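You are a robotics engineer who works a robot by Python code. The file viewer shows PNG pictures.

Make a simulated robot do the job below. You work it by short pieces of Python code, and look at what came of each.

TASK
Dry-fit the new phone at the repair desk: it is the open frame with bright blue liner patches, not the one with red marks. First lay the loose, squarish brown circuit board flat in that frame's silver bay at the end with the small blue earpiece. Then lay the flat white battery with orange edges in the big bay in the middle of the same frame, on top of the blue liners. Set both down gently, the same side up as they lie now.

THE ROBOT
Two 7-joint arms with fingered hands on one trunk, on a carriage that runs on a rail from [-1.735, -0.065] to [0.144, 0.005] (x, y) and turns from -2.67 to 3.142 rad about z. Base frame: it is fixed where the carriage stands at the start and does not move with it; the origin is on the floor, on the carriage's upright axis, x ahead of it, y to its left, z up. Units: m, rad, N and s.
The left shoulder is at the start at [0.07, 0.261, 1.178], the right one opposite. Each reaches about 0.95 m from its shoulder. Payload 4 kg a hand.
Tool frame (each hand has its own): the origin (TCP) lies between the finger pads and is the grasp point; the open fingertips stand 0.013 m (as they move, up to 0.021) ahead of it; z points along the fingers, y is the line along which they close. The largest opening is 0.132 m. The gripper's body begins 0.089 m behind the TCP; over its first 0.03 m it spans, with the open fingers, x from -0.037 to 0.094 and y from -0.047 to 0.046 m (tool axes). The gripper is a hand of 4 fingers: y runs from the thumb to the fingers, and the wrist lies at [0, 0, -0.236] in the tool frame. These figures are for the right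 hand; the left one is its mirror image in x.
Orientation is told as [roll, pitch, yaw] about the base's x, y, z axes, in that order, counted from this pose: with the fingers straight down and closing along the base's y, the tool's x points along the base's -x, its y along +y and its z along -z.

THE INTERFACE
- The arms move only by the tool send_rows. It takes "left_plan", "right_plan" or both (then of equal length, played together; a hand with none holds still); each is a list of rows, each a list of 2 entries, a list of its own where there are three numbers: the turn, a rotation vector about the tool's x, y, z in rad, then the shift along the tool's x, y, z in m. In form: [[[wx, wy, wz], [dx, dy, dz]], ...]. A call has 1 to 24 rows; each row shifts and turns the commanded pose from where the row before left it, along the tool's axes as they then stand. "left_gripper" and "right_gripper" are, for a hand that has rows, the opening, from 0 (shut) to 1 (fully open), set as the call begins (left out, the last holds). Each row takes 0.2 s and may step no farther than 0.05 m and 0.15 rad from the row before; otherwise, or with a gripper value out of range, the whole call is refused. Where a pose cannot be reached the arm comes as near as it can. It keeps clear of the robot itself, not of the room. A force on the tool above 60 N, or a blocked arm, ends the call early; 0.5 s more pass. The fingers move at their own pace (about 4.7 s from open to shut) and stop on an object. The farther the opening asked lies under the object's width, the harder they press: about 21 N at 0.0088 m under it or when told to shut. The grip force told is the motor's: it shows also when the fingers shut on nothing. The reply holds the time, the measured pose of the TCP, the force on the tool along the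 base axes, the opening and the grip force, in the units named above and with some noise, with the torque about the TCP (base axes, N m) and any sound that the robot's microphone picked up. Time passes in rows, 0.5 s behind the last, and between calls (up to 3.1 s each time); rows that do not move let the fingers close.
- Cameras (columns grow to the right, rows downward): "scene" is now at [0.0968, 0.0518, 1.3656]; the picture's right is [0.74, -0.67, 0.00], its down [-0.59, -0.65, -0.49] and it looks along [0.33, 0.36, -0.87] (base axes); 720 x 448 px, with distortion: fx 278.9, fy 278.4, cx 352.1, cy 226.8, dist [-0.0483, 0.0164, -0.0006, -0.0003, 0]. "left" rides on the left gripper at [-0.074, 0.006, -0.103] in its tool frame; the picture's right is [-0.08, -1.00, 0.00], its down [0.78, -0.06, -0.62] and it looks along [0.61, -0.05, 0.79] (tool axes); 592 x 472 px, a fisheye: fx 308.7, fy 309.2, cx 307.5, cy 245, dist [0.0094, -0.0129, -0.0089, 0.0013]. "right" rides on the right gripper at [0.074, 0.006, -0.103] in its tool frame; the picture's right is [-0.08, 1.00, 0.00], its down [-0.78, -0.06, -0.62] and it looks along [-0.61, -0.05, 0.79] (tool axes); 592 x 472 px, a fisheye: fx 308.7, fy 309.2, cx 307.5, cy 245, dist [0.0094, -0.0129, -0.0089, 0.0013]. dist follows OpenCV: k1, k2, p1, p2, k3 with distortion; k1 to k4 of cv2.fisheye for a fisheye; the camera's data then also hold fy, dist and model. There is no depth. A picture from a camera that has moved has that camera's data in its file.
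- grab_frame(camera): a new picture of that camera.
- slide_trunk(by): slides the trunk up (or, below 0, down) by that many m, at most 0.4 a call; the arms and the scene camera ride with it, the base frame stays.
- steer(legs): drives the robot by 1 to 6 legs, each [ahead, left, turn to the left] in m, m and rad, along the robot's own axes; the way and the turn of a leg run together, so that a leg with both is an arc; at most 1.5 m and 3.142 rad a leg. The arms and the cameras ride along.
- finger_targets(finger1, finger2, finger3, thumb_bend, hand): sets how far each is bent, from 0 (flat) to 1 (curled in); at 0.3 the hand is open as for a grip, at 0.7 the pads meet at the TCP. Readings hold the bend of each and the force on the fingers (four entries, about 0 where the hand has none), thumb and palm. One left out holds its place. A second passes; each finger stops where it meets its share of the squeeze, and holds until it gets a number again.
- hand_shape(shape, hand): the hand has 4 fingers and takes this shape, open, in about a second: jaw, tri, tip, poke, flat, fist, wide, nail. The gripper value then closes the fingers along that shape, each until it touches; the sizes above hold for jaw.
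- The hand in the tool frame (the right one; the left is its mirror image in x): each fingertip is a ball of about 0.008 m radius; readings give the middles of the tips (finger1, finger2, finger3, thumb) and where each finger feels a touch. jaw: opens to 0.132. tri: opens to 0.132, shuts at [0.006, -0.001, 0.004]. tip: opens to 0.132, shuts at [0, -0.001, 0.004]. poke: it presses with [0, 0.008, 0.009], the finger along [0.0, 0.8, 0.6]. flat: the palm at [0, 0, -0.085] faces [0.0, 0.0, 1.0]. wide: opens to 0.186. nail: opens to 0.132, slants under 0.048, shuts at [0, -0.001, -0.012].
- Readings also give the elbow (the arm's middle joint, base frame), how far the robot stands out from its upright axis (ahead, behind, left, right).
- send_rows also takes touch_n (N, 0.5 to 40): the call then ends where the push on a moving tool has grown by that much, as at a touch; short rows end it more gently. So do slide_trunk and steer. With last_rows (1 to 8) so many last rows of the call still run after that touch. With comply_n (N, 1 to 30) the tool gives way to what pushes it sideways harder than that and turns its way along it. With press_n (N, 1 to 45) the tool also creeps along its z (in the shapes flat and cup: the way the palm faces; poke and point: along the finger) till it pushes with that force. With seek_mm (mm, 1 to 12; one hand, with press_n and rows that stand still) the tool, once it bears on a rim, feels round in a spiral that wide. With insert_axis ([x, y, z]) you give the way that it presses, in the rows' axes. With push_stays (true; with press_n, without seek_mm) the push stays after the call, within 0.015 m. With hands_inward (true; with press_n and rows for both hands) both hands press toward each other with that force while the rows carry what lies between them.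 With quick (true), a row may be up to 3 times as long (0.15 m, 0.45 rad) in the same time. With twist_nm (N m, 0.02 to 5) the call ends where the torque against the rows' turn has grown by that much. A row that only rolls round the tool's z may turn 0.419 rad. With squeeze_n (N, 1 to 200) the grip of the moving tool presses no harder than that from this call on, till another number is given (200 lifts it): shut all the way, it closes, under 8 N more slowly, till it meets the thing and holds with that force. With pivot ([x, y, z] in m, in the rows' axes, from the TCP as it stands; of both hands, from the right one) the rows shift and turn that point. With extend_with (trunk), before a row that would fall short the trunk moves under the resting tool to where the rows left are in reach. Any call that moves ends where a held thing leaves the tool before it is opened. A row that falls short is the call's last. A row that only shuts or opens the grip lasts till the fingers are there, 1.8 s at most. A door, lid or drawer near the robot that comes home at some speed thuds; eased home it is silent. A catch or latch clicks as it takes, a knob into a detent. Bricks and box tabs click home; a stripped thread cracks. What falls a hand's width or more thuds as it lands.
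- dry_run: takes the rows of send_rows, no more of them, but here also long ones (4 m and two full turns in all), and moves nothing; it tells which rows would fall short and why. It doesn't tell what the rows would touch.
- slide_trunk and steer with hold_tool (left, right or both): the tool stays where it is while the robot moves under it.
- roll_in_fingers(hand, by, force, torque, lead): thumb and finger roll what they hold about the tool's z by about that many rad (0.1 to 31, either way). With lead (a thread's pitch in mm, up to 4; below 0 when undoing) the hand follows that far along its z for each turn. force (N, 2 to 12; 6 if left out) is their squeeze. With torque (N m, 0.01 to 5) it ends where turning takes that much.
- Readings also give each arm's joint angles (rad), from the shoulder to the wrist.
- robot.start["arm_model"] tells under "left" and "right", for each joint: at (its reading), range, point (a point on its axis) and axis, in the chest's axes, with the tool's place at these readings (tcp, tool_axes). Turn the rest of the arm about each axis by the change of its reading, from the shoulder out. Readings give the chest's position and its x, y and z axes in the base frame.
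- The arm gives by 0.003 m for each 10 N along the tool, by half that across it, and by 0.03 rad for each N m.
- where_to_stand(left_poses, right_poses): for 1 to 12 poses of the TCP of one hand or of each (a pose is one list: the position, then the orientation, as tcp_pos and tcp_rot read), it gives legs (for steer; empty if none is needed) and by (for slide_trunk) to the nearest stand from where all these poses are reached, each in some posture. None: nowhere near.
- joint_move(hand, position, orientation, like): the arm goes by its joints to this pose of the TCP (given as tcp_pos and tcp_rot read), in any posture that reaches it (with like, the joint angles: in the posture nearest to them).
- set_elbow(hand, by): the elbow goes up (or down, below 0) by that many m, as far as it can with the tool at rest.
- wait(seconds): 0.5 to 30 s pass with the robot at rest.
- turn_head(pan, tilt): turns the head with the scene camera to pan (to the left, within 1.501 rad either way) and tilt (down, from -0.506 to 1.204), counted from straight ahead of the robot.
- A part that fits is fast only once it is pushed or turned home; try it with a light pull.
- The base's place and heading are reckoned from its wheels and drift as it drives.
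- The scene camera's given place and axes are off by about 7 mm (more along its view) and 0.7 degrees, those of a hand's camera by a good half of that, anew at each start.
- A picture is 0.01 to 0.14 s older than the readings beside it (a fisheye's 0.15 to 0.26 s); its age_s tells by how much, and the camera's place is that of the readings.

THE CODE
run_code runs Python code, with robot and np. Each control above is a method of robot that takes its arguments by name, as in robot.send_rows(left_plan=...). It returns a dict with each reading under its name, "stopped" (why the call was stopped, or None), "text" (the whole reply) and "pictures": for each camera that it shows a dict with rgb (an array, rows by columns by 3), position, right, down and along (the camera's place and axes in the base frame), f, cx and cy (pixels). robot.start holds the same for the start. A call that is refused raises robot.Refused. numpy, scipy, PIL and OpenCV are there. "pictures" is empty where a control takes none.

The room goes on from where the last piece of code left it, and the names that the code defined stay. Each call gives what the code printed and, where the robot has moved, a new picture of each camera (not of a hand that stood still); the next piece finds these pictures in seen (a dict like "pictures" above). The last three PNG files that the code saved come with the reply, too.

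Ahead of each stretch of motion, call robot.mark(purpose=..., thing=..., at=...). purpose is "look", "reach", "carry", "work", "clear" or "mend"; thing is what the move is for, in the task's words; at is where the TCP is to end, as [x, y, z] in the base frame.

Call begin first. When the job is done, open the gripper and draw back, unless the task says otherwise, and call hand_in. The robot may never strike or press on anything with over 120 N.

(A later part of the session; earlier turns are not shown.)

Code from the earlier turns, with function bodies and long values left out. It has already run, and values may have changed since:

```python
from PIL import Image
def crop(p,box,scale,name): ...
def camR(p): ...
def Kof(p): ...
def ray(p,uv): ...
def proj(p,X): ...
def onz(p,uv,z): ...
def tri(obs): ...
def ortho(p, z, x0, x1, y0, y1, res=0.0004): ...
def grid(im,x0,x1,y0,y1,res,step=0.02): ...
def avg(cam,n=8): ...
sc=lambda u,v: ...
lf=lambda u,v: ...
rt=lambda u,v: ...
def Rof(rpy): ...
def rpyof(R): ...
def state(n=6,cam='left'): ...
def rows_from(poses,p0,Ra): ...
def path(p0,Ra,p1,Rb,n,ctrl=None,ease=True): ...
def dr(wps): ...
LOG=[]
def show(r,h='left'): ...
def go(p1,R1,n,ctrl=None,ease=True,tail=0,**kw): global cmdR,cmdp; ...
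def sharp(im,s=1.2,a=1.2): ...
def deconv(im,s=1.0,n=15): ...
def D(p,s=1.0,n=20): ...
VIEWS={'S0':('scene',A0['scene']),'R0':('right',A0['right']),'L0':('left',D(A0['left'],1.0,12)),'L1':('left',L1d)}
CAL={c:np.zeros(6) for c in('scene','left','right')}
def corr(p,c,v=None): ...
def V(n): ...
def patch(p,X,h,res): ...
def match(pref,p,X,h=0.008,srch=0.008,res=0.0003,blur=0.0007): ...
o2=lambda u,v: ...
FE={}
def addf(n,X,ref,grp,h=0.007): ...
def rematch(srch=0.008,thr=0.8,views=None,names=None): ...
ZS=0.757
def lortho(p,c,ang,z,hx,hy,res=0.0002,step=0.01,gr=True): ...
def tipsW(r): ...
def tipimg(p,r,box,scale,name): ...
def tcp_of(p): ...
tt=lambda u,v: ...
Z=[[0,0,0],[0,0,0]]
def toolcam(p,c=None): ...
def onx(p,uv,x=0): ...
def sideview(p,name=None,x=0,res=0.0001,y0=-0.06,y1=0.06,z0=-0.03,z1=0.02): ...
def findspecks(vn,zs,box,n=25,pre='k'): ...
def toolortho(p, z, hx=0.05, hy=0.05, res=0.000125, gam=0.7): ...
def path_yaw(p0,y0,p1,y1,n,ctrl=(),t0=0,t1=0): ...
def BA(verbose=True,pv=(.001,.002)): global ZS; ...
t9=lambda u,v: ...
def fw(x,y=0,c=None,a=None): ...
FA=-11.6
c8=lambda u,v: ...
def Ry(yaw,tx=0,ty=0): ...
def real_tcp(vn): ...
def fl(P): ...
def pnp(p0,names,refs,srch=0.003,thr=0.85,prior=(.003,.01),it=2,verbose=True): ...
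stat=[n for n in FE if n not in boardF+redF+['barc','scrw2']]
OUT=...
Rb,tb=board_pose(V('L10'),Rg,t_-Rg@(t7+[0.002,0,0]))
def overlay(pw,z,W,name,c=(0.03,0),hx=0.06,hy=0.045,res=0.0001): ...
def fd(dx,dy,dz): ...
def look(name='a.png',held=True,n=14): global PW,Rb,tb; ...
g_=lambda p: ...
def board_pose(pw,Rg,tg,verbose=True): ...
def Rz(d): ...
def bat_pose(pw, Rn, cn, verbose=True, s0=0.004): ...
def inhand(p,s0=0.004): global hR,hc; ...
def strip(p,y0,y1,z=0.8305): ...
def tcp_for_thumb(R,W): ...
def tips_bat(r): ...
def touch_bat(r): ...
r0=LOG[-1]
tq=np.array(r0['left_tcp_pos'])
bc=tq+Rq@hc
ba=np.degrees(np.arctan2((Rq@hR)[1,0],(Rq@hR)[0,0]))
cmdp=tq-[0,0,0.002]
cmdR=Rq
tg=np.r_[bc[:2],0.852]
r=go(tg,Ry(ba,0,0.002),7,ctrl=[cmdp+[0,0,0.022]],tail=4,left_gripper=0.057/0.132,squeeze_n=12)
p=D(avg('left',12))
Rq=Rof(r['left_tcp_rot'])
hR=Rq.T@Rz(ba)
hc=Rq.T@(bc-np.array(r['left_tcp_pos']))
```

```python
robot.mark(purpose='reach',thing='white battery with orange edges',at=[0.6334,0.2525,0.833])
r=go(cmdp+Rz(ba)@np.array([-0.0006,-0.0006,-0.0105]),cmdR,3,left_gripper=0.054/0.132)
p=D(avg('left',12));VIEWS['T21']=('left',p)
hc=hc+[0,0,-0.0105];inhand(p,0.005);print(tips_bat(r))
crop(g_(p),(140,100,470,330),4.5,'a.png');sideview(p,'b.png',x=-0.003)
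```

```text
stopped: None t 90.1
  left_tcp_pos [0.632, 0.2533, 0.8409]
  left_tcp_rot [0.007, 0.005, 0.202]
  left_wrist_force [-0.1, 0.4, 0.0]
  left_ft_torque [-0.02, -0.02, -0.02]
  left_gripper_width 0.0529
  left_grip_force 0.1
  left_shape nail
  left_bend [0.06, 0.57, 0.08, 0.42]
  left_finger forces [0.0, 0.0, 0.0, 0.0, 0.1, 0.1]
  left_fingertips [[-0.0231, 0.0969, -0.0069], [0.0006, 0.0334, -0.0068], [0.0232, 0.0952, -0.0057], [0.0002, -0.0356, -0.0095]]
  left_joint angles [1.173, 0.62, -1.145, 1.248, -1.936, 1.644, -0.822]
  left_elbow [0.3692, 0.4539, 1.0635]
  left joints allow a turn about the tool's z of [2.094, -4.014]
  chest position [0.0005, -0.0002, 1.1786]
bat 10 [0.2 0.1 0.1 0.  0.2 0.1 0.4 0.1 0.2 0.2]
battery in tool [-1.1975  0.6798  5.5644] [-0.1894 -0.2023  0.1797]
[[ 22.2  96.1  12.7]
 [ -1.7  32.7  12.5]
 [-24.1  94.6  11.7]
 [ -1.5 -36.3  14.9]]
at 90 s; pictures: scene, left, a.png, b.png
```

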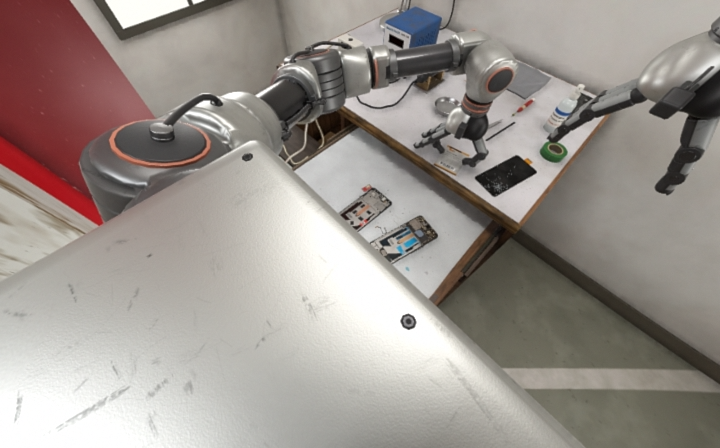

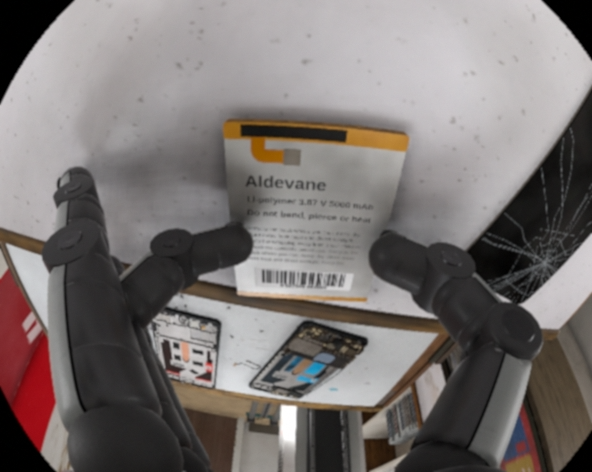

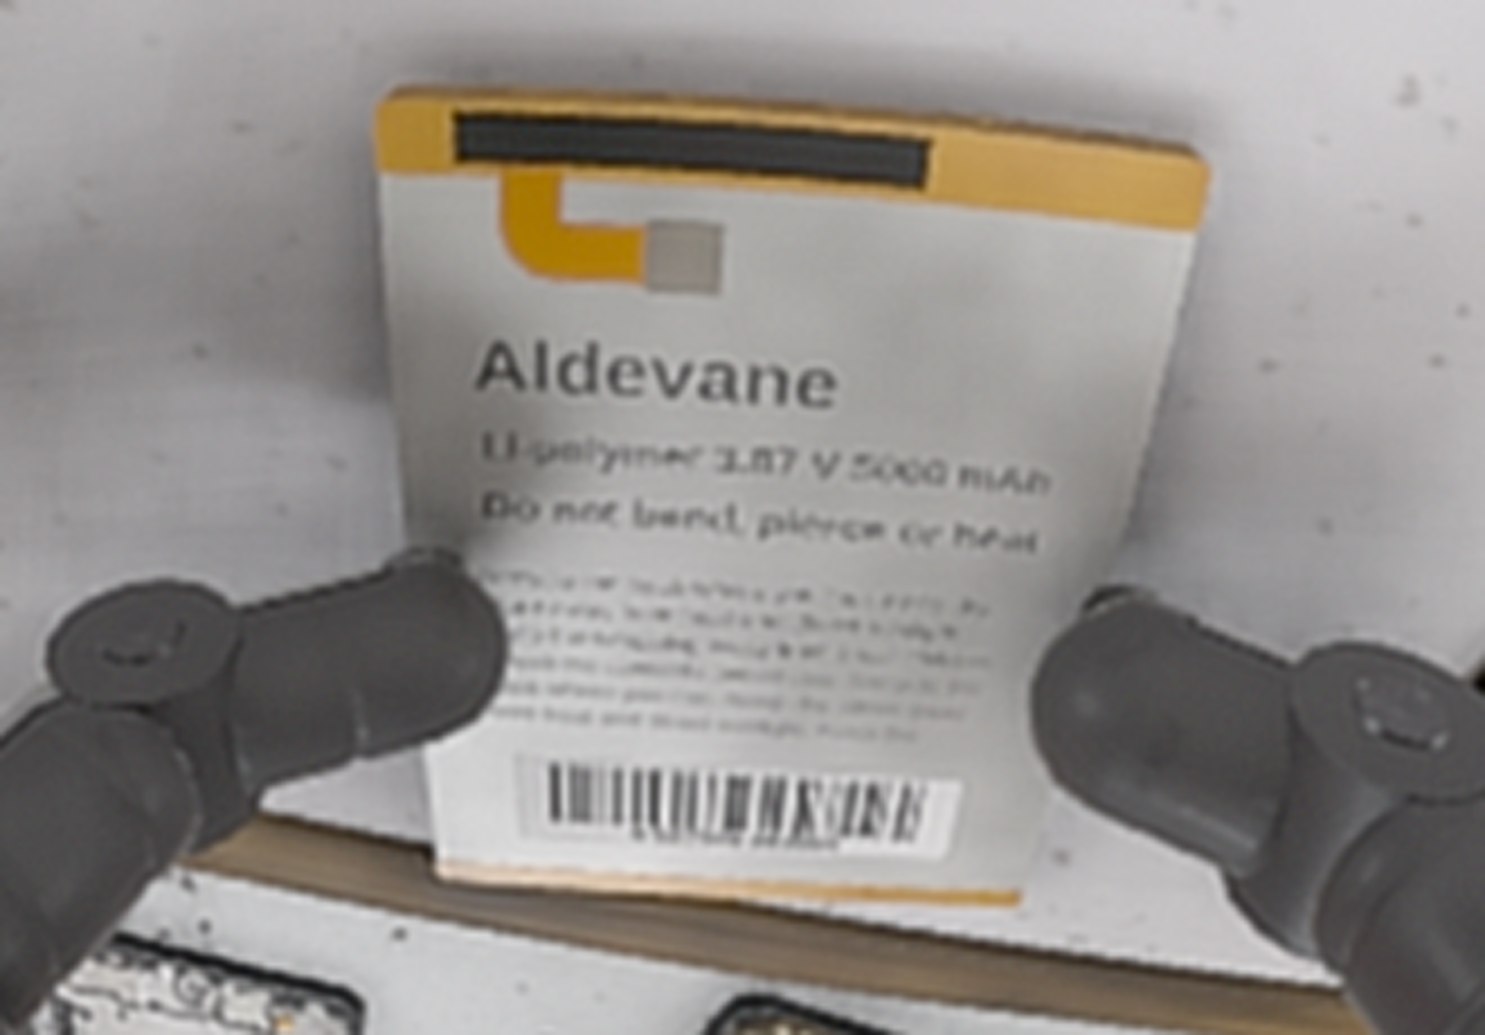

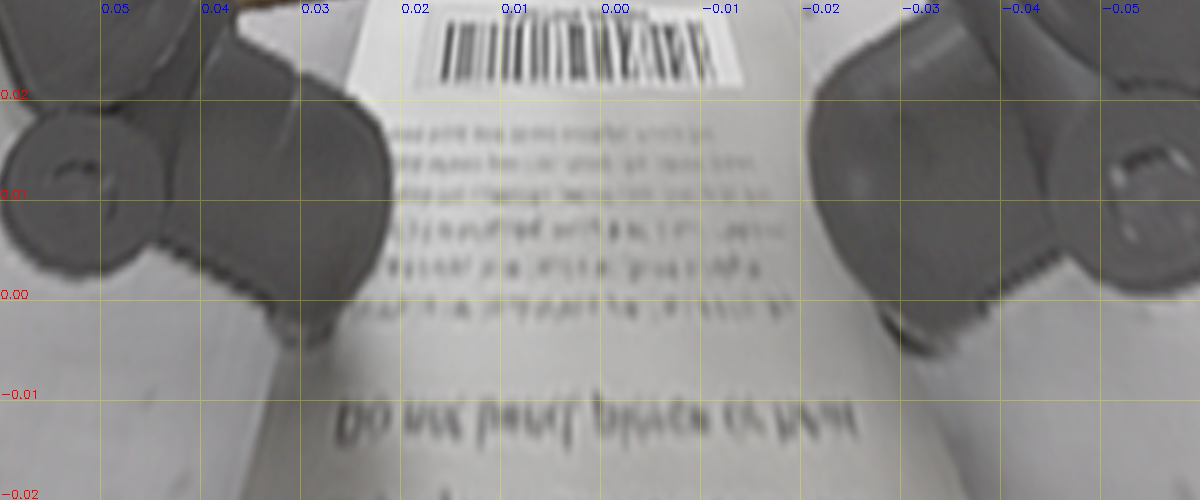

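```python
r=robot.wait(seconds=0.5);show(r)
p=D(avg('left',12));VIEWS['T22']=('left',p)
inhand(p,0.005);print(tips_bat(r))
Image.fromarray(np.vstack([sideview(VIEWS[v][1],x=-0.003) for v in('T20','T22','L6')])).save('b.png')
```

```text
stopped: None t 90.6
  left_tcp_pos [0.6321, 0.2534, 0.8409]
  left_tcp_rot [0.007, 0.005, 0.203]
  left_wrist_force [-0.8, -0.3, -0.1]
  left_mean force [0.23, 0.15, -0.31]
  left_ft_torque [-0.01, 0.02, 0.03]
  left_gripper_width 0.0533
  left_grip_force 0.0
  left_shape nail
  left_bend [0.05, 0.56, 0.03, 0.42]
  left_finger forces [0.1, 0.0, 0.1, 0.0, 0.1, 0.1]
  left_fingertips [[-0.0231, 0.0969, -0.0069], [0.0, 0.0345, -0.0069], [0.0232, 0.0994, -0.0105], [0.0, -0.0363, -0.0086]]
  left_joint angles [1.173, 0.62, -1.145, 1.248, -1.936, 1.644, -0.822]
  left_elbow [0.3692, 0.4539, 1.0635]
  chest position [0.0006, -0.0003, 1.1786]
  right_mean force [0.07, -0.1, 0.1]
bat 10 [0.2 0.1 0.1 0.1 0.1 0.1 0.2 0.  0.1 0.2]
battery in tool [-1.3141  0.4901  5.5878] [-0.2323 -0.2039  0.1918]
[[ 22.2  96.3  12.8]
 [ -1.2  34.   12.6]
 [-24.1  98.9  16.6]
 [ -1.4 -36.8  14. ]]
at 91 s; pictures: scene, b.png
```

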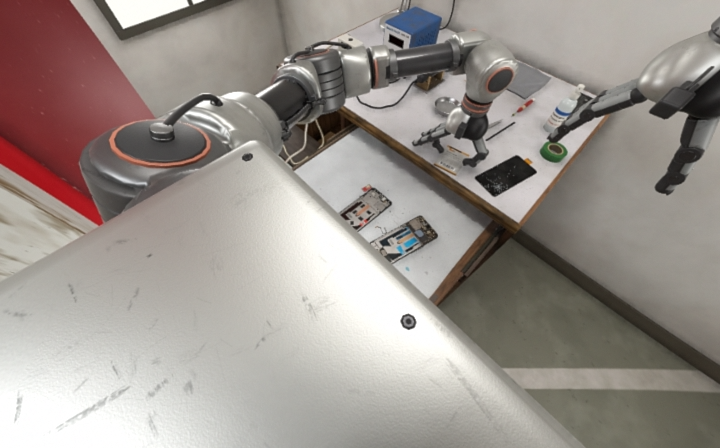

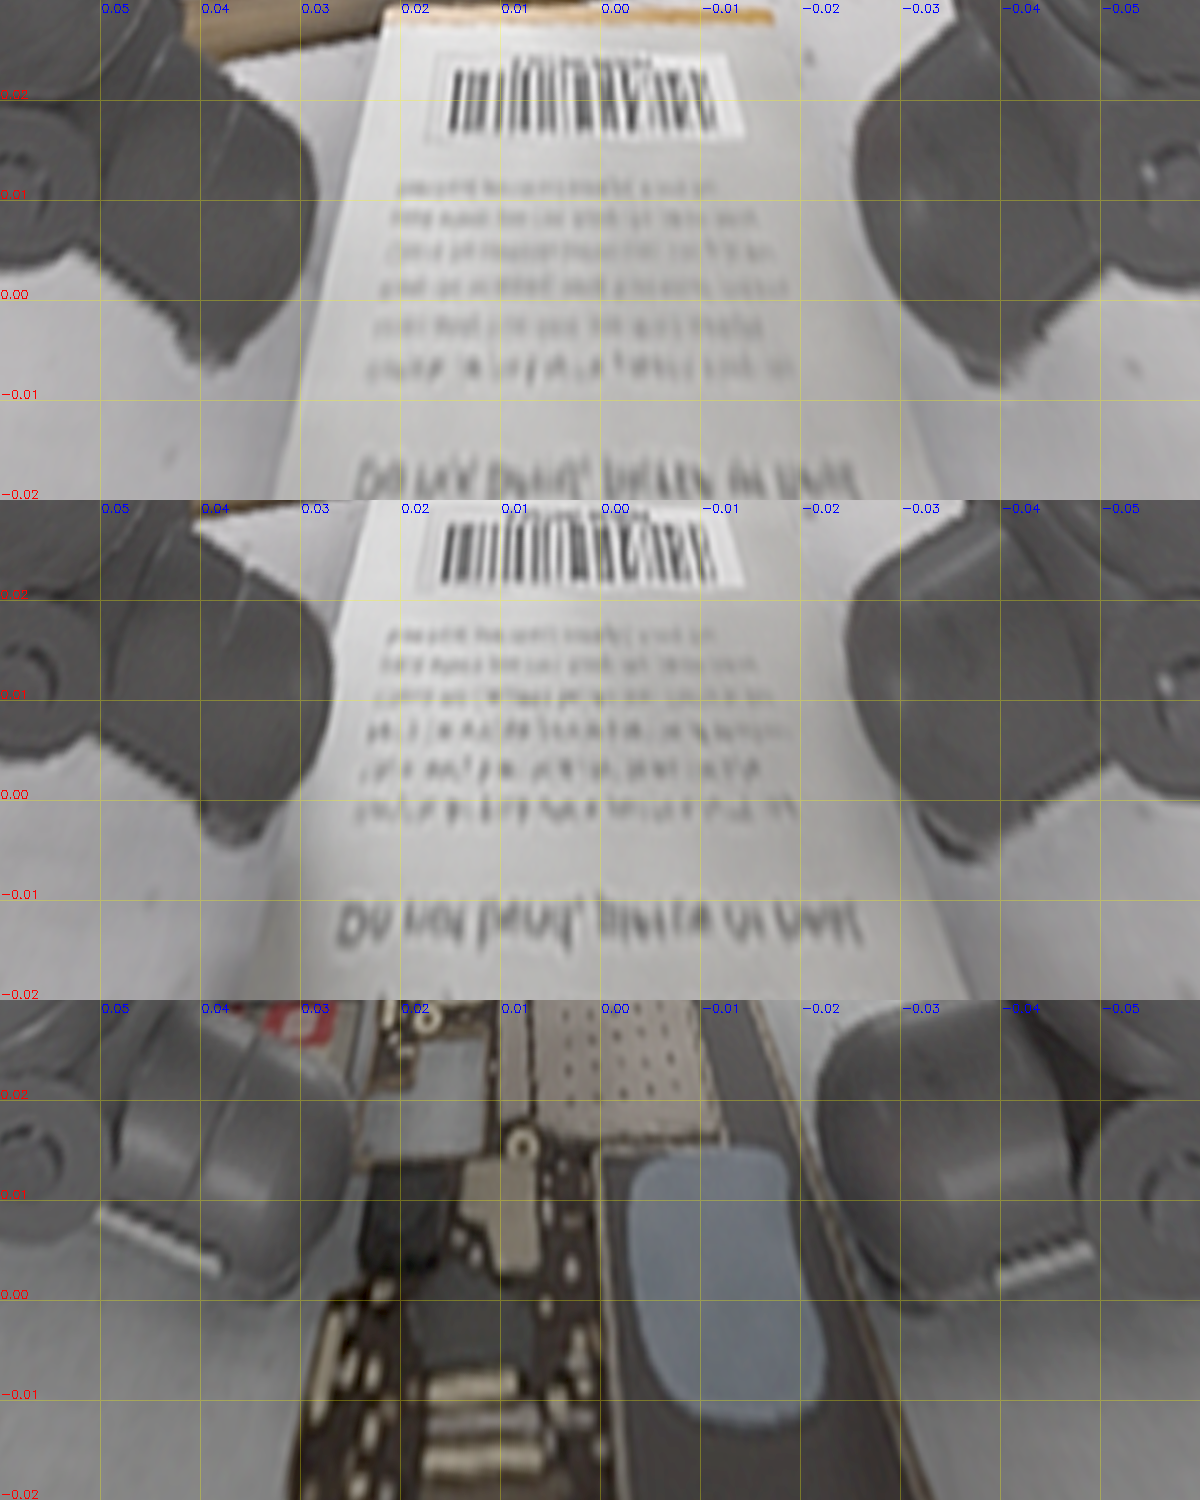

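```python
r=robot.send_rows(left_plan=[[[0,0,0],[-0.0005,0,0]]]*2+[Z]*6,press_n=7);show(r)
p=D(avg('left',12));VIEWS['T23']=('left',p)
hc=np.array([0,0.0005,-0.002]);inhand(p,0.005);print(tips_bat(r),touch_bat(r))
crop(g_(p),(140,100,470,330),4.5,'a.png')
```

```text
stopped: None t 92.4
  left_tcp_pos [0.6331, 0.2527, 0.8341]
  left_tcp_rot [0.005, 0.003, 0.203]
  left_wrist_force [-0.1, 0.5, 8.8]
  left_mean force [0.6, -0.02, 6.08]
  left_ft_torque [0.06, -0.03, -0.01]
  left_gripper_width 0.0532
  left_grip_force 0.1
  left_shape nail
  left_bend [0.07, 0.56, 0.02, 0.42]
  left_finger forces [0.0, 5.1, 0.0, 0.1, 3.0, 0.0]
  left_fingertips [[-0.0229, 0.0965, -0.0059], [-0.0004, 0.0347, -0.0066], [0.0227, 0.101, -0.0103], [0.0001, -0.036, -0.0093]]
  left_touch [None, [-0.0003, 0.0319, -0.0015], None, [-0.0004, -0.032, -0.0008]]
  left_joint angles [1.164, 0.614, -1.148, 1.234, -1.941, 1.628, -0.829]
  left_elbow [0.371, 0.4533, 1.0624]
  left joints allow a turn about the tool's z of [2.094, -4.014]
  chest position [-0.0003, -0.0004, 1.1793]
  right_mean force [0.2, -0.14, 0.0]
bat 10 [0.1 0.1 0.2 0.1 0.2 0.1 0.2 0.1 0.1 0.1]
battery in tool [ 0.3093  1.0401 -0.8462] [-0.2462 -0.0451  0.0563]
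[[ 23.3  95.4   5.4]
 [  0.7  33.6   5.9]
 [-22.3  99.9   9.9]
 [  0.2 -37.1   8.3]] [None, array([ 0.6, 30.9,  0.8]), None, array([  0.7, -33. ,  -0.2])]
at 92 s; pictures: scene, left, a.png
```

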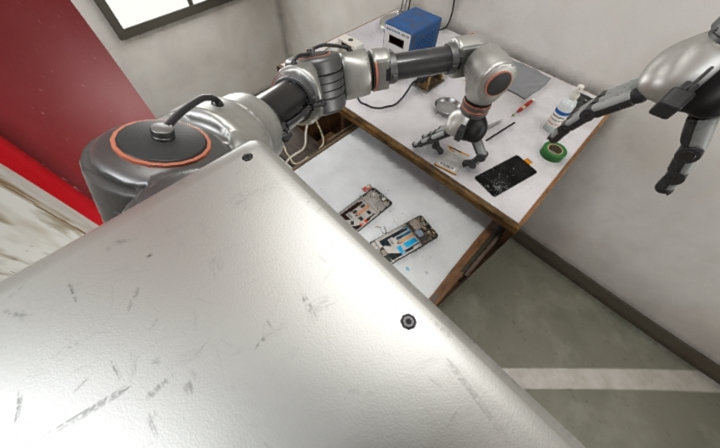

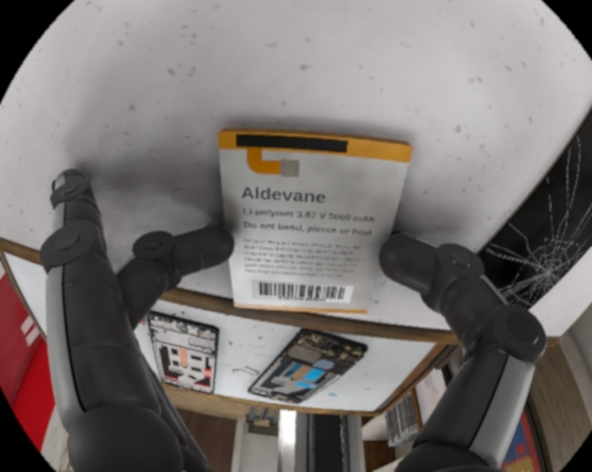

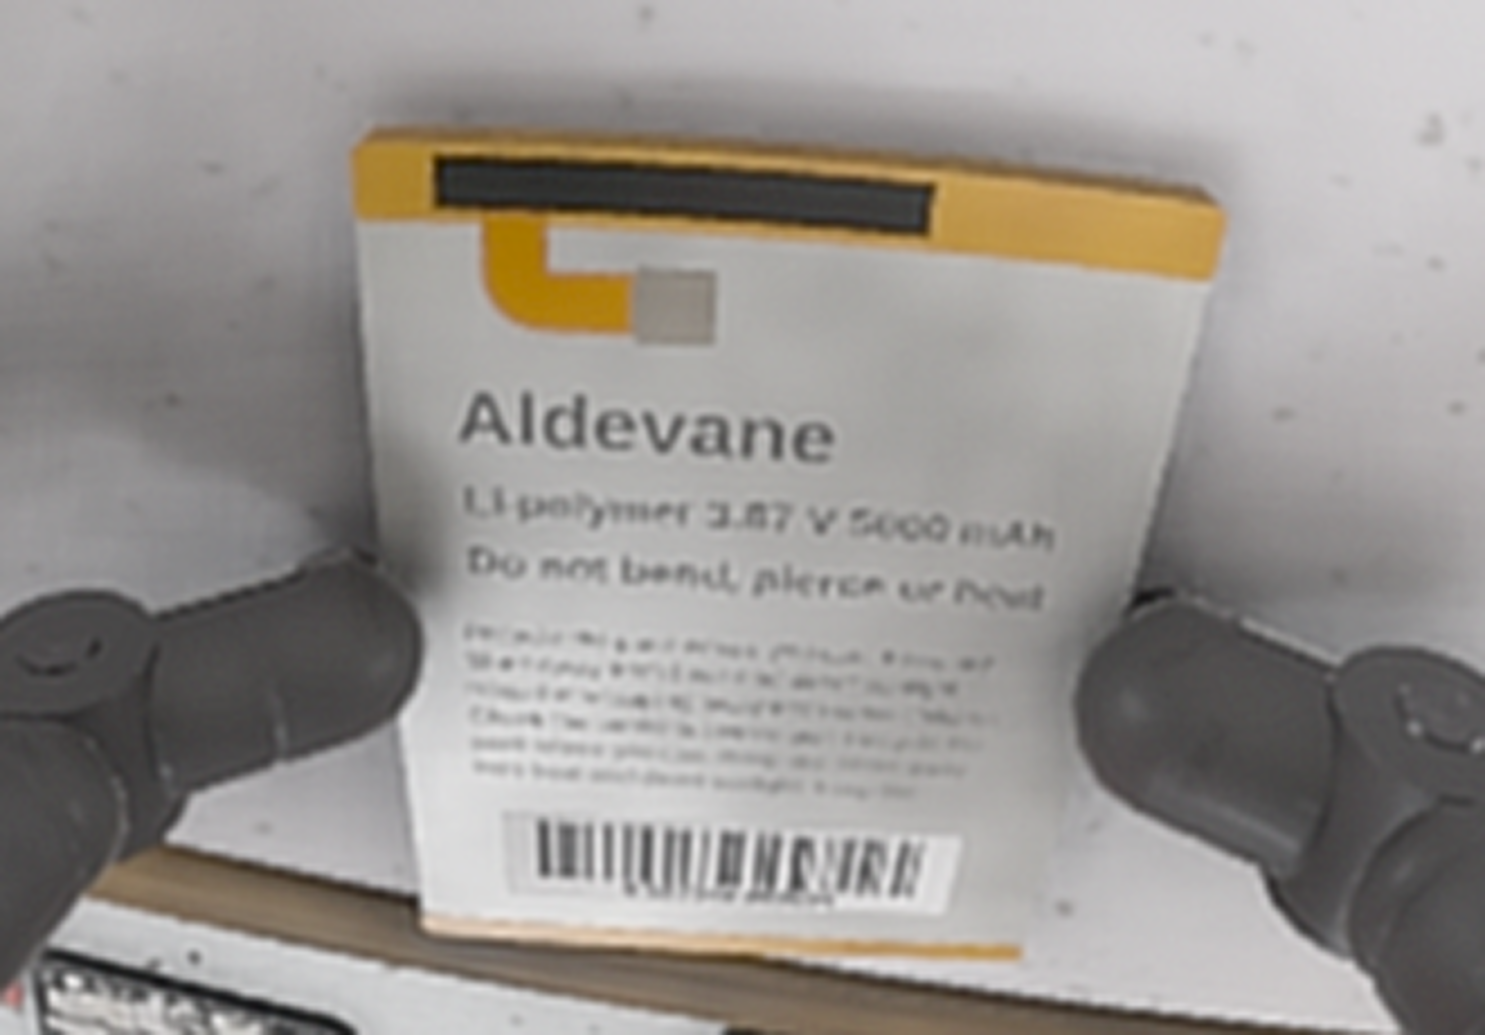

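```python
r=robot.send_rows(left_plan=[Z]*3,press_n=14);print(r['left_wrist_force'],r['left_finger forces'])
r=robot.send_rows(left_plan=[Z]*2,left_gripper=0.043/0.132,squeeze_n=12,press_n=10);show(r)
p=D(avg('left',12));VIEWS['T24']=('left',p)
hc=hc+[0,0,-0.002];inhand(p,0.005);print(tips_bat(r),touch_bat(r))
crop(g_(p),(140,100,470,330),4.5,'a.png')
```

```text
[-0.2, -0.1, 14.1] [0.1, 8.7, 0.1, 0.0, 4.9, 0.1]
stopped: None t 94.6
  left_tcp_pos [0.6341, 0.2523, 0.8324]
  left_tcp_rot [0.005, 0.001, 0.203]
  left_wrist_force [-1.3, 0.4, 9.4]
  left_mean force [-0.01, 0.33, 9.63]
  left_ft_torque [0.09, 0.05, -0.03]
  left_gripper_width 0.052
  left_grip_force 8.3
  left_shape nail
  left_bend [0.09, 0.56, 0.09, 0.42]
  left_finger forces [0.0, 9.6, 0.0, 0.0, 8.5, 0.0]
  left_fingertips [[-0.0229, 0.0959, -0.0058], [-0.0006, 0.0347, -0.0073], [0.0228, 0.0963, -0.007], [0.0, -0.036, -0.0104]]
  left_touch [None, [0.0006, 0.0314, -0.0014], None, [0.0005, -0.0319, -0.0011]]
  left_joint angles [1.164, 0.614, -1.148, 1.234, -1.943, 1.627, -0.829]
  left_elbow [0.3701, 0.4544, 1.0638]
  left joints allow a turn about the tool's z of [2.094, -4.014]
  chest position [-0.0003, -0.0012, 1.1777]
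  right_mean force [0.0, -0.17, 0.23]
bat 10 [0.1 0.1 0.2 0.1 0.2 0.1 0.2 0.1 0.2 0.1]
battery in tool [ 0.2078  1.1414 -1.7243] [-0.1468 -0.0431  0.0256]
[[ 23.2  94.7   4.3]
 [  0.8  33.5   5.7]
 [-22.5  95.2   5.5]
 [  0.2 -37.2   8.6]] [None, array([-0.4, 30.3, -0.2]), None, array([ -0.3, -33. ,  -0.7])]
at 95 s; pictures: scene, a.png
```

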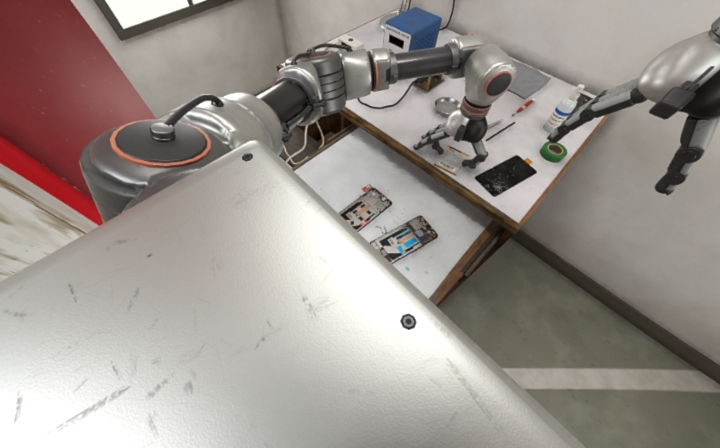

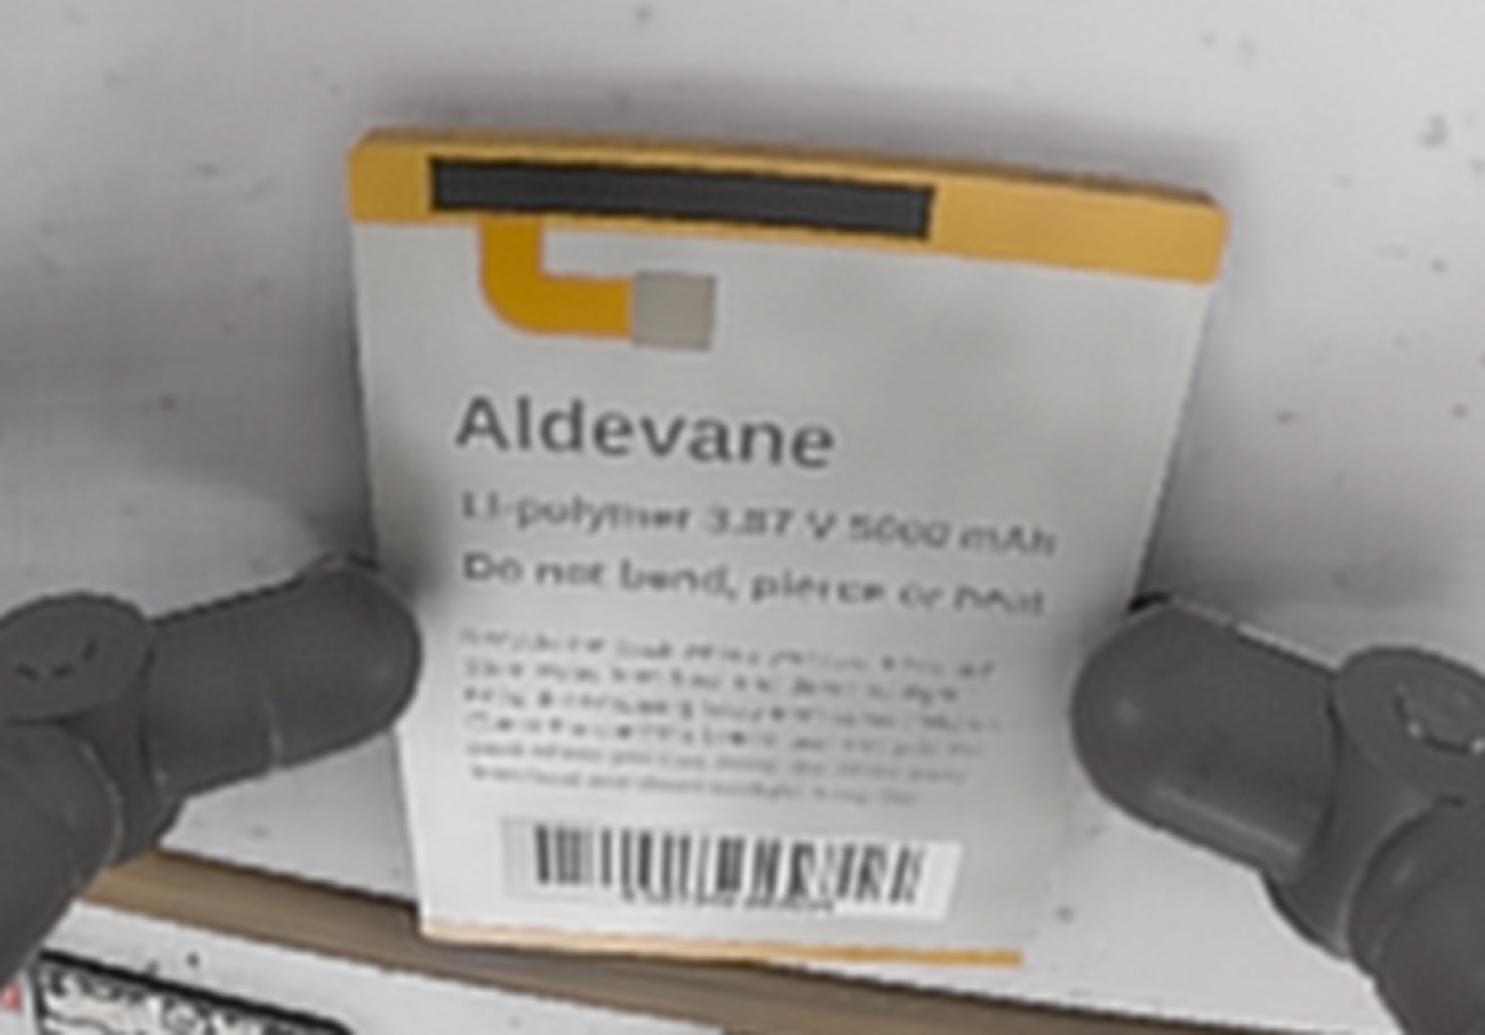

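```python
robot.mark(purpose='carry',thing='white battery with orange edges',at=[0.384,0.197,0.767])
r=robot.send_rows(left_plan=[Z]*2+[[[0,0,0],[0,0,-0.0008]]]*8);show(r)
p=D(avg('left',12));VIEWS['T25']=('left',p)
inhand(p,0.005);print(tips_bat(r),touch_bat(r))
crop(g_(p),(140,100,470,330),4.5,'a.png')
```

```text
stopped: None t 97.0
  left_tcp_pos [0.6325, 0.2545, 0.8351]
  left_tcp_rot [0.015, 0.001, 0.204]
  left_wrist_force [-0.4, 2.2, 2.7]
  left_ft_torque [0.35, 0.03, 0.01]
  left_gripper_width 0.0521
  left_grip_force 12.4
  left_shape nail
  left_bend [0.19, 0.57, 0.2, 0.42]
  left_finger forces [2.7, 10.9, 1.3, 0.0, 10.6, 0.0]
  left_fingertips [[-0.0228, 0.0863, -0.0002], [0.0, 0.0343, -0.0089], [0.0227, 0.0848, -0.0003], [0.0, -0.036, -0.0104]]
  left_touch [[-0.023, 0.0861, 0.0058], [-0.0002, 0.0322, -0.0003], [0.0224, 0.085, 0.0066], [-0.001, -0.0322, -0.0003]]
  left_joint angles [1.169, 0.614, -1.152, 1.236, -1.944, 1.637, -0.827]
  left_elbow [0.3662, 0.4518, 1.0652]
  left joints allow a turn about the tool's z of [2.094, -4.014]
  chest position [-0.0006, 0.0001, 1.1787]
bat 10 [0.1 0.2 0.3 0.1 0.2 0.1 0.2 0.2 0.2 0.1]
battery in tool [ 0.2084  0.7584 -1.5163] [-0.407  -0.0906  0.005 ]
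[[ 23.   85.5  -0.7]
 [  0.2  33.5   7.6]
 [-22.5  84.   -0.6]
 [  0.2 -36.8   8.6]] [array([23.2, 85.4, -6.7]), array([ 0.4, 31.4, -1. ]), array([-22.2,  84.3,  -7.5]), array([  1.2, -32.9,  -1.5])]
at 97 s; pictures: scene, a.png
```

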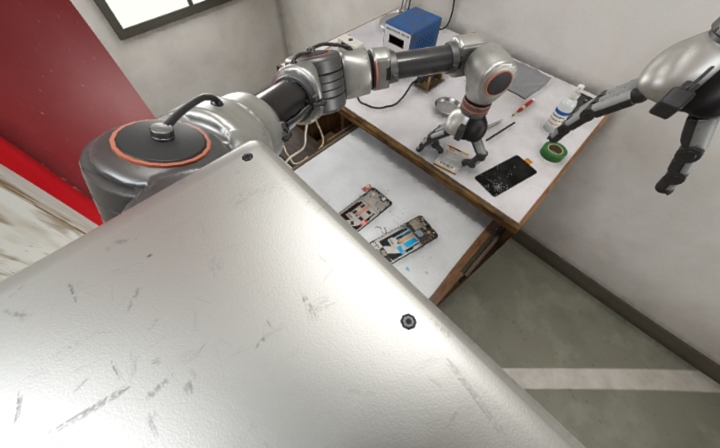

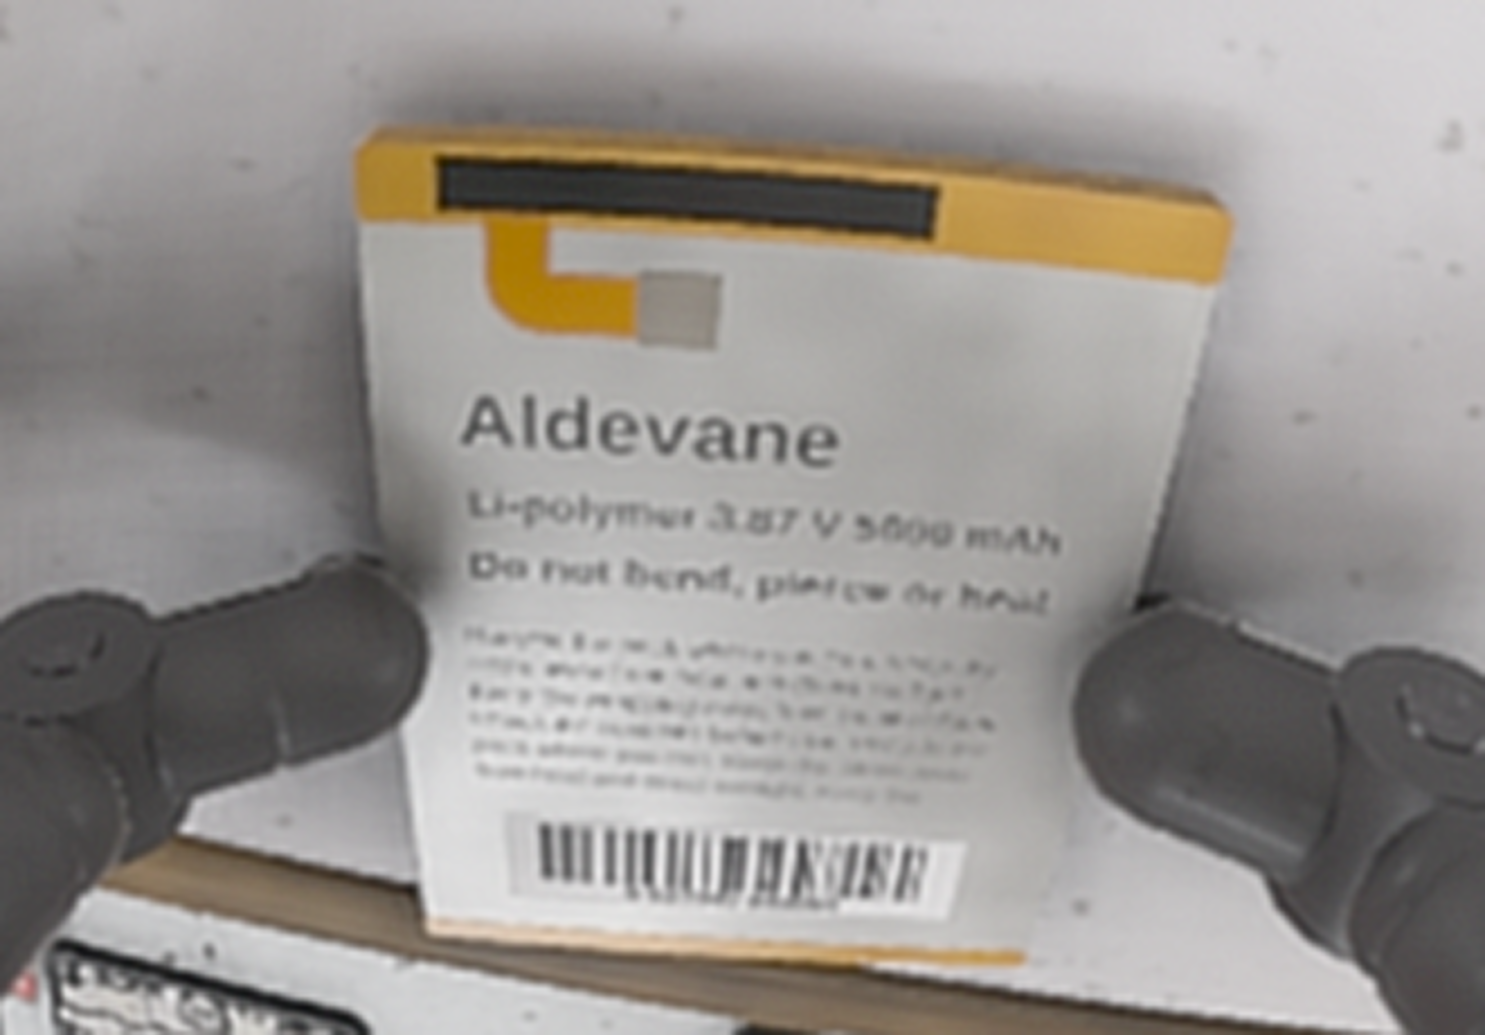

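```python
cmdp=np.array([0.6335,0.2535,0.8350])
r=go(cmdp+[-0.004,0,0.014],cmdR,4)
p=D(avg('left',12));VIEWS['T26']=('left',p)
inhand(p,0.004);print(tips_bat(r),touch_bat(r))
```

```text
stopped: None t 98.2
  left_tcp_pos [0.6279, 0.2537, 0.8488]
  left_tcp_rot [0.006, 0.004, 0.203]
  left_wrist_force [-0.2, 0.1, -0.4]
  left_ft_torque [0.04, -0.01, 0.03]
  left_gripper_width 0.0521
  left_grip_force 12.3
  left_shape nail
  left_bend [0.25, 0.57, 0.26, 0.42]
  left_finger forces [0.0, 10.8, 0.0, 0.1, 10.5, 0.0]
  left_fingertips [[-0.023, 0.0791, 0.0034], [0.0, 0.0343, -0.0089], [0.0234, 0.0782, 0.0039], [0.0, -0.036, -0.0104]]
  left_touch [None, [0.0, 0.0325, -0.0001], None, [-0.0014, -0.0323, 0.0003]]
  left_joint angles [1.18, 0.632, -1.143, 1.272, -1.927, 1.656, -0.81]
  left_elbow [0.3691, 0.459, 1.072]
  left joints allow a turn about the tool's z of [2.094, -4.014]
  chest position [-0.0003, 0.0002, 1.1787]
bat 10 [0.1 0.1 0.1 0.1 0.3 0.1 0.2 0.2 0.2 0.1]
battery in tool [ 0.1719  0.7458 -1.57  ] [-0.3532 -0.1925 -0.0101]
[[ 23.1  78.4  -4.6]
 [  0.2  33.5   7.5]
 [-23.3  77.5  -4.9]
 [  0.2 -36.8   8.6]] [None, array([ 0.2, 31.8, -1.3]), None, array([  1.6, -33. ,  -2.1])]
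at 98 s; pictures: scene, left
```

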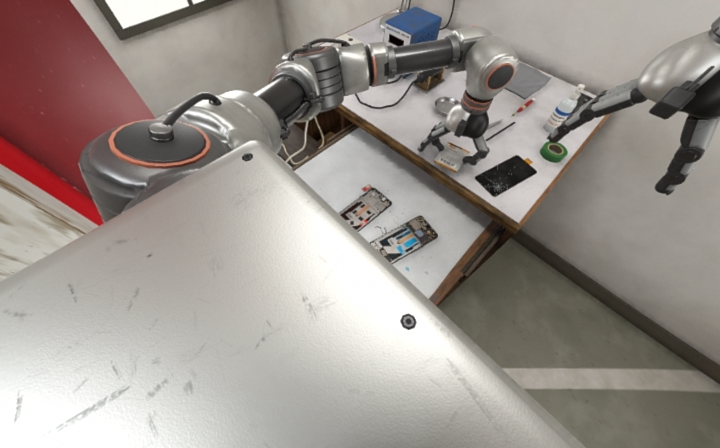

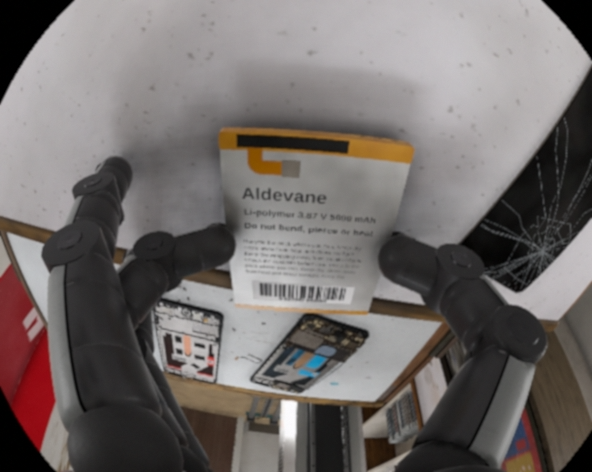

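```python
tg=np.r_[fw(-0.0151,-0.0012),0.790]+[0.001,0,0]
poses=path(cmdp,cmdR,tg,Ry(FA,-0.022,0.0),18,ctrl=[[0.54,0.235,0.87],[0.395,0.198,0.865]])
print(np.array([p for p,R in poses]))
rows=rows_from(poses,cmdp,cmdR)
d_=robot.dry_run(left_plan=rows);print(d_['text'])
if d_['text'].startswith('every row'):
    robot.mark(purpose='carry',thing='white battery with orange edges',at=[0.384,0.196,0.768])
    r=robot.send_rows(left_plan=rows);show(r);cmdp,cmdR=poses[-1]
    p=D(avg('left',16));VIEWS['T27']=('left',p)
    inhand(p,0.004);print(tips_bat(r),touch_bat(r))
    crop(g_(p),(60,0,520,330),3,'a.png')
```

```text
[[0.622  0.2519 0.8507]
 [0.6114 0.2497 0.8528]
 [0.5979 0.2467 0.855 ]
 [0.5816 0.2431 0.8571]
 [0.563  0.2389 0.8587]
 [0.5426 0.2341 0.8596]
 [0.521  0.229  0.8595]
 [0.499  0.2238 0.8582]
 [0.4773 0.2186 0.8555]
 [0.4569 0.2136 0.8513]
 [0.4385 0.2091 0.8456]
 [0.4226 0.2052 0.8385]
 [0.4096 0.202  0.8304]
 [0.3996 0.1996 0.8215]
 [0.3925 0.1978 0.8125]
 [0.3879 0.1968 0.8038]
 [0.3854 0.1962 0.796 ]
 [0.3842 0.1959 0.79  ]]
every row is in reach
left fingertips at the last pose, as now bent (base frame): [[0.423, 0.27, 0.79], [0.391, 0.23, 0.8], [0.377, 0.278, 0.79], [0.377, 0.162, 0.8]]
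stopped: None t 102.2
  left_tcp_pos [0.3844, 0.198, 0.7927]
  left_tcp_rot [0.025, 0.009, -0.207]
  left_wrist_force [-0.6, 0.2, -0.8]
  left_ft_torque [-0.03, -0.03, -0.01]
  left_gripper_width 0.0521
  left_grip_force 12.1
  left_shape nail
  left_bend [0.25, 0.57, 0.26, 0.42]
  left_finger forces [0.0, 10.8, 0.1, 0.0, 10.4, 0.0]
  left_fingertips [[-0.023, 0.0791, 0.0034], [0.0, 0.0343, -0.0089], [0.0234, 0.0782, 0.0039], [0.0, -0.036, -0.0104]]
  left_touch [None, [-0.0001, 0.0309, -0.0002], None, [-0.0005, -0.0321, -0.0003]]
  left_joint angles [0.953, 0.822, -1.283, 2.096, -2.021, 1.644, -0.576]
  left_elbow [0.3011, 0.5122, 1.0246]
  left joints allow a turn about the tool's z of [2.443, -3.84]
  chest position [-0.0002, 0.0001, 1.1788]
bat 10 [0.1 0.3 0.2 0.1 0.2 0.1 0.5 0.1 0.3 0.1]
battery in tool [ 0.2765  0.7385 -1.4584] [-0.3961 -0.0699  0.0034]
[[ 23.3  78.4  -4.3]
 [  0.3  33.5   7.7]
 [-23.1  77.5  -4.8]
 [  0.3 -36.8   8.7]] [None, array([ 0.4, 30.2, -1.1]), None, array([  0.8, -32.8,  -1.4])]
at 102 s; pictures: scene, left, a.png
```

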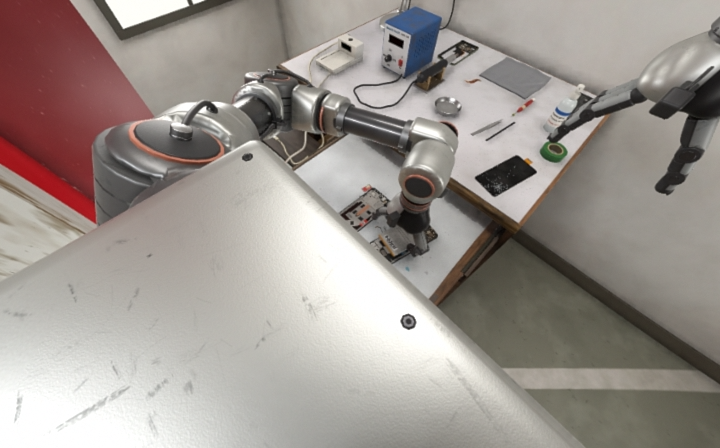

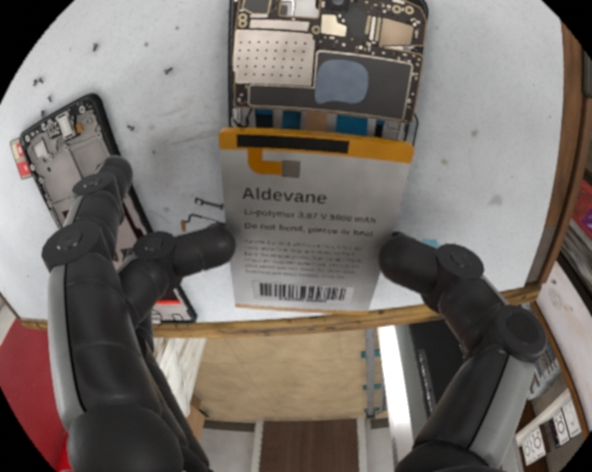

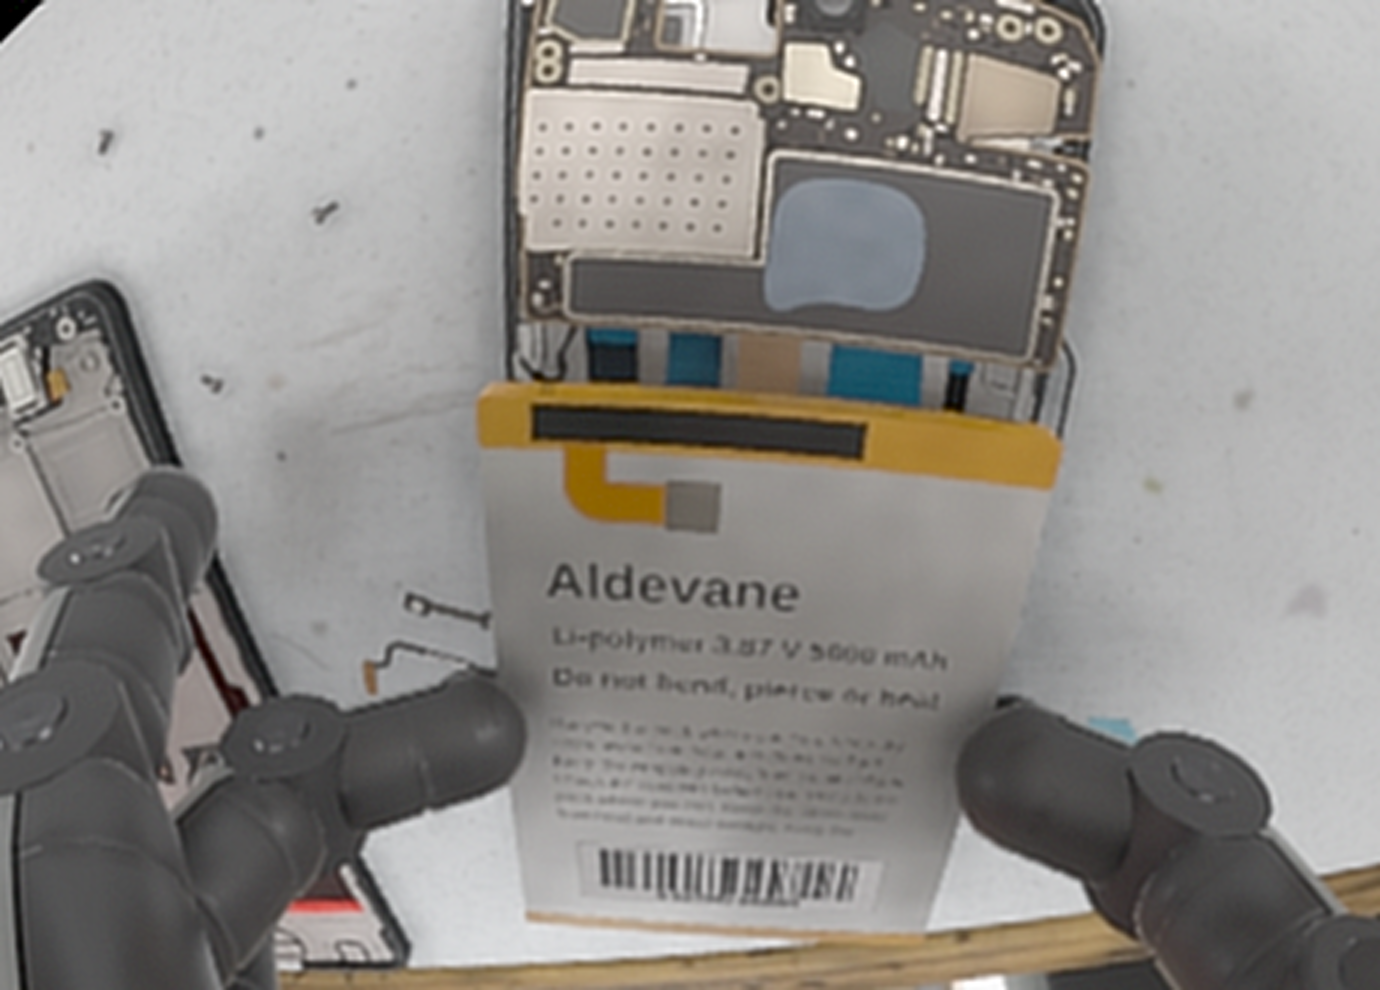

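```python
Rb0,tb0=Rb.copy(),tb.copy()
shelfF=[n for n in stat if FE[n]['grp']=='s' and n not in('sp2','wire','wire2','blue')]
CORN=np.array([[0.0423,0.032,-0.0044],[0.0423,-0.032,-0.0044],[-0.0422,-0.032,-0.0044],[-0.0422,0.032,-0.0044]])
def look2(p=None,s0=0.004):
    global PW,batW
    if p is None:p=D(avg('left',14))
    PW,x=pnp(corr(p,CAL['left']),shelfF,['L9','L10','L1'],thr=0.75)
    tc=toolcam(p);R=camR(PW)@camR(tc).T;t=PW['position']-R@tc['position']
    print('real tcp',t,fl(t),np.degrees(rpyof(R)))
    Rb_,tb_=board_pose(PW,Rb0,tb0)
    W=OUT@Rb_.T+tb_;print('board',(np.c_[fl(W),W[:,2]-ZS]*1e3)[[0,1,3,10]].round(1).tolist())
    inhand(p,s0)
    C=(CORN@hR.T+hc)@R.T+t;batW=(R@hR,R@hc+t)
    print('battery underside',(np.c_[fl(C),C[:,2]-ZS]*1e3).round(1).tolist())
    C2=(C-tb_)@Rb_@Rb0.T+tb0
    print('  by board       ',(np.c_[fl(C2),C2[:,2]-ZS]*1e3).round(1).tolist())
    T=np.array(LOG[-1]['left_fingertips'])@R.T+t;print('tips',T.round(4).tolist())
    overlay(PW,ZS+0.0045,C,'a.png',c=(-0.005,0),hx=0.085,hy=0.055,res=0.00015)
    return R,t
look2(VIEWS['T27'][1]);
```

```text
pnp [-0.0014  0.0012 -0.0004  0.0017  0.0021  0.    ] {'scr1': 0.2, 'scr2': 0.6, 'scr3': 0.4, 'scr4': 0.3, 'sp3': 0.2, 'scr5': 0.2, 'sp4': 0.2, 'sp5': 0.2}
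real tcp [0.3831 0.1984 0.7922] [-0.0157  0.0011] [  1.4717   0.3649 -11.7624]
board 13 [0.2 0.3 0.1 0.4 0.3 0.3 0.3 0.1 0.6 0.1 0.9 0.1 1.1]
board [[28.2, -35.6, 9.3], [28.0, 34.4, 6.2], [68.1, 35.2, 5.4], [70.5, -34.9, 8.5]]
bat 10 [0.1 0.3 0.2 0.1 0.2 0.1 0.5 0.1 0.3 0.1]
battery in tool [ 0.2773  0.7386 -1.4578] [-0.3991 -0.067   0.0051]
battery underside [[26.4, 33.8, 29.8], [26.3, -30.2, 28.6], [-58.2, -29.9, 29.0], [-58.1, 34.0, 30.2]]
  by board        [[26.0, 34.0, 28.9], [25.8, -30.0, 27.8], [-58.7, -29.6, 27.4], [-58.5, 34.3, 28.4]]
tips [[0.4217, 0.2712, 0.7907], [0.3901, 0.2317, 0.802], [0.3761, 0.2798, 0.7905], [0.3758, 0.1628, 0.8017]]
at 102 s; pictures: a.png
```

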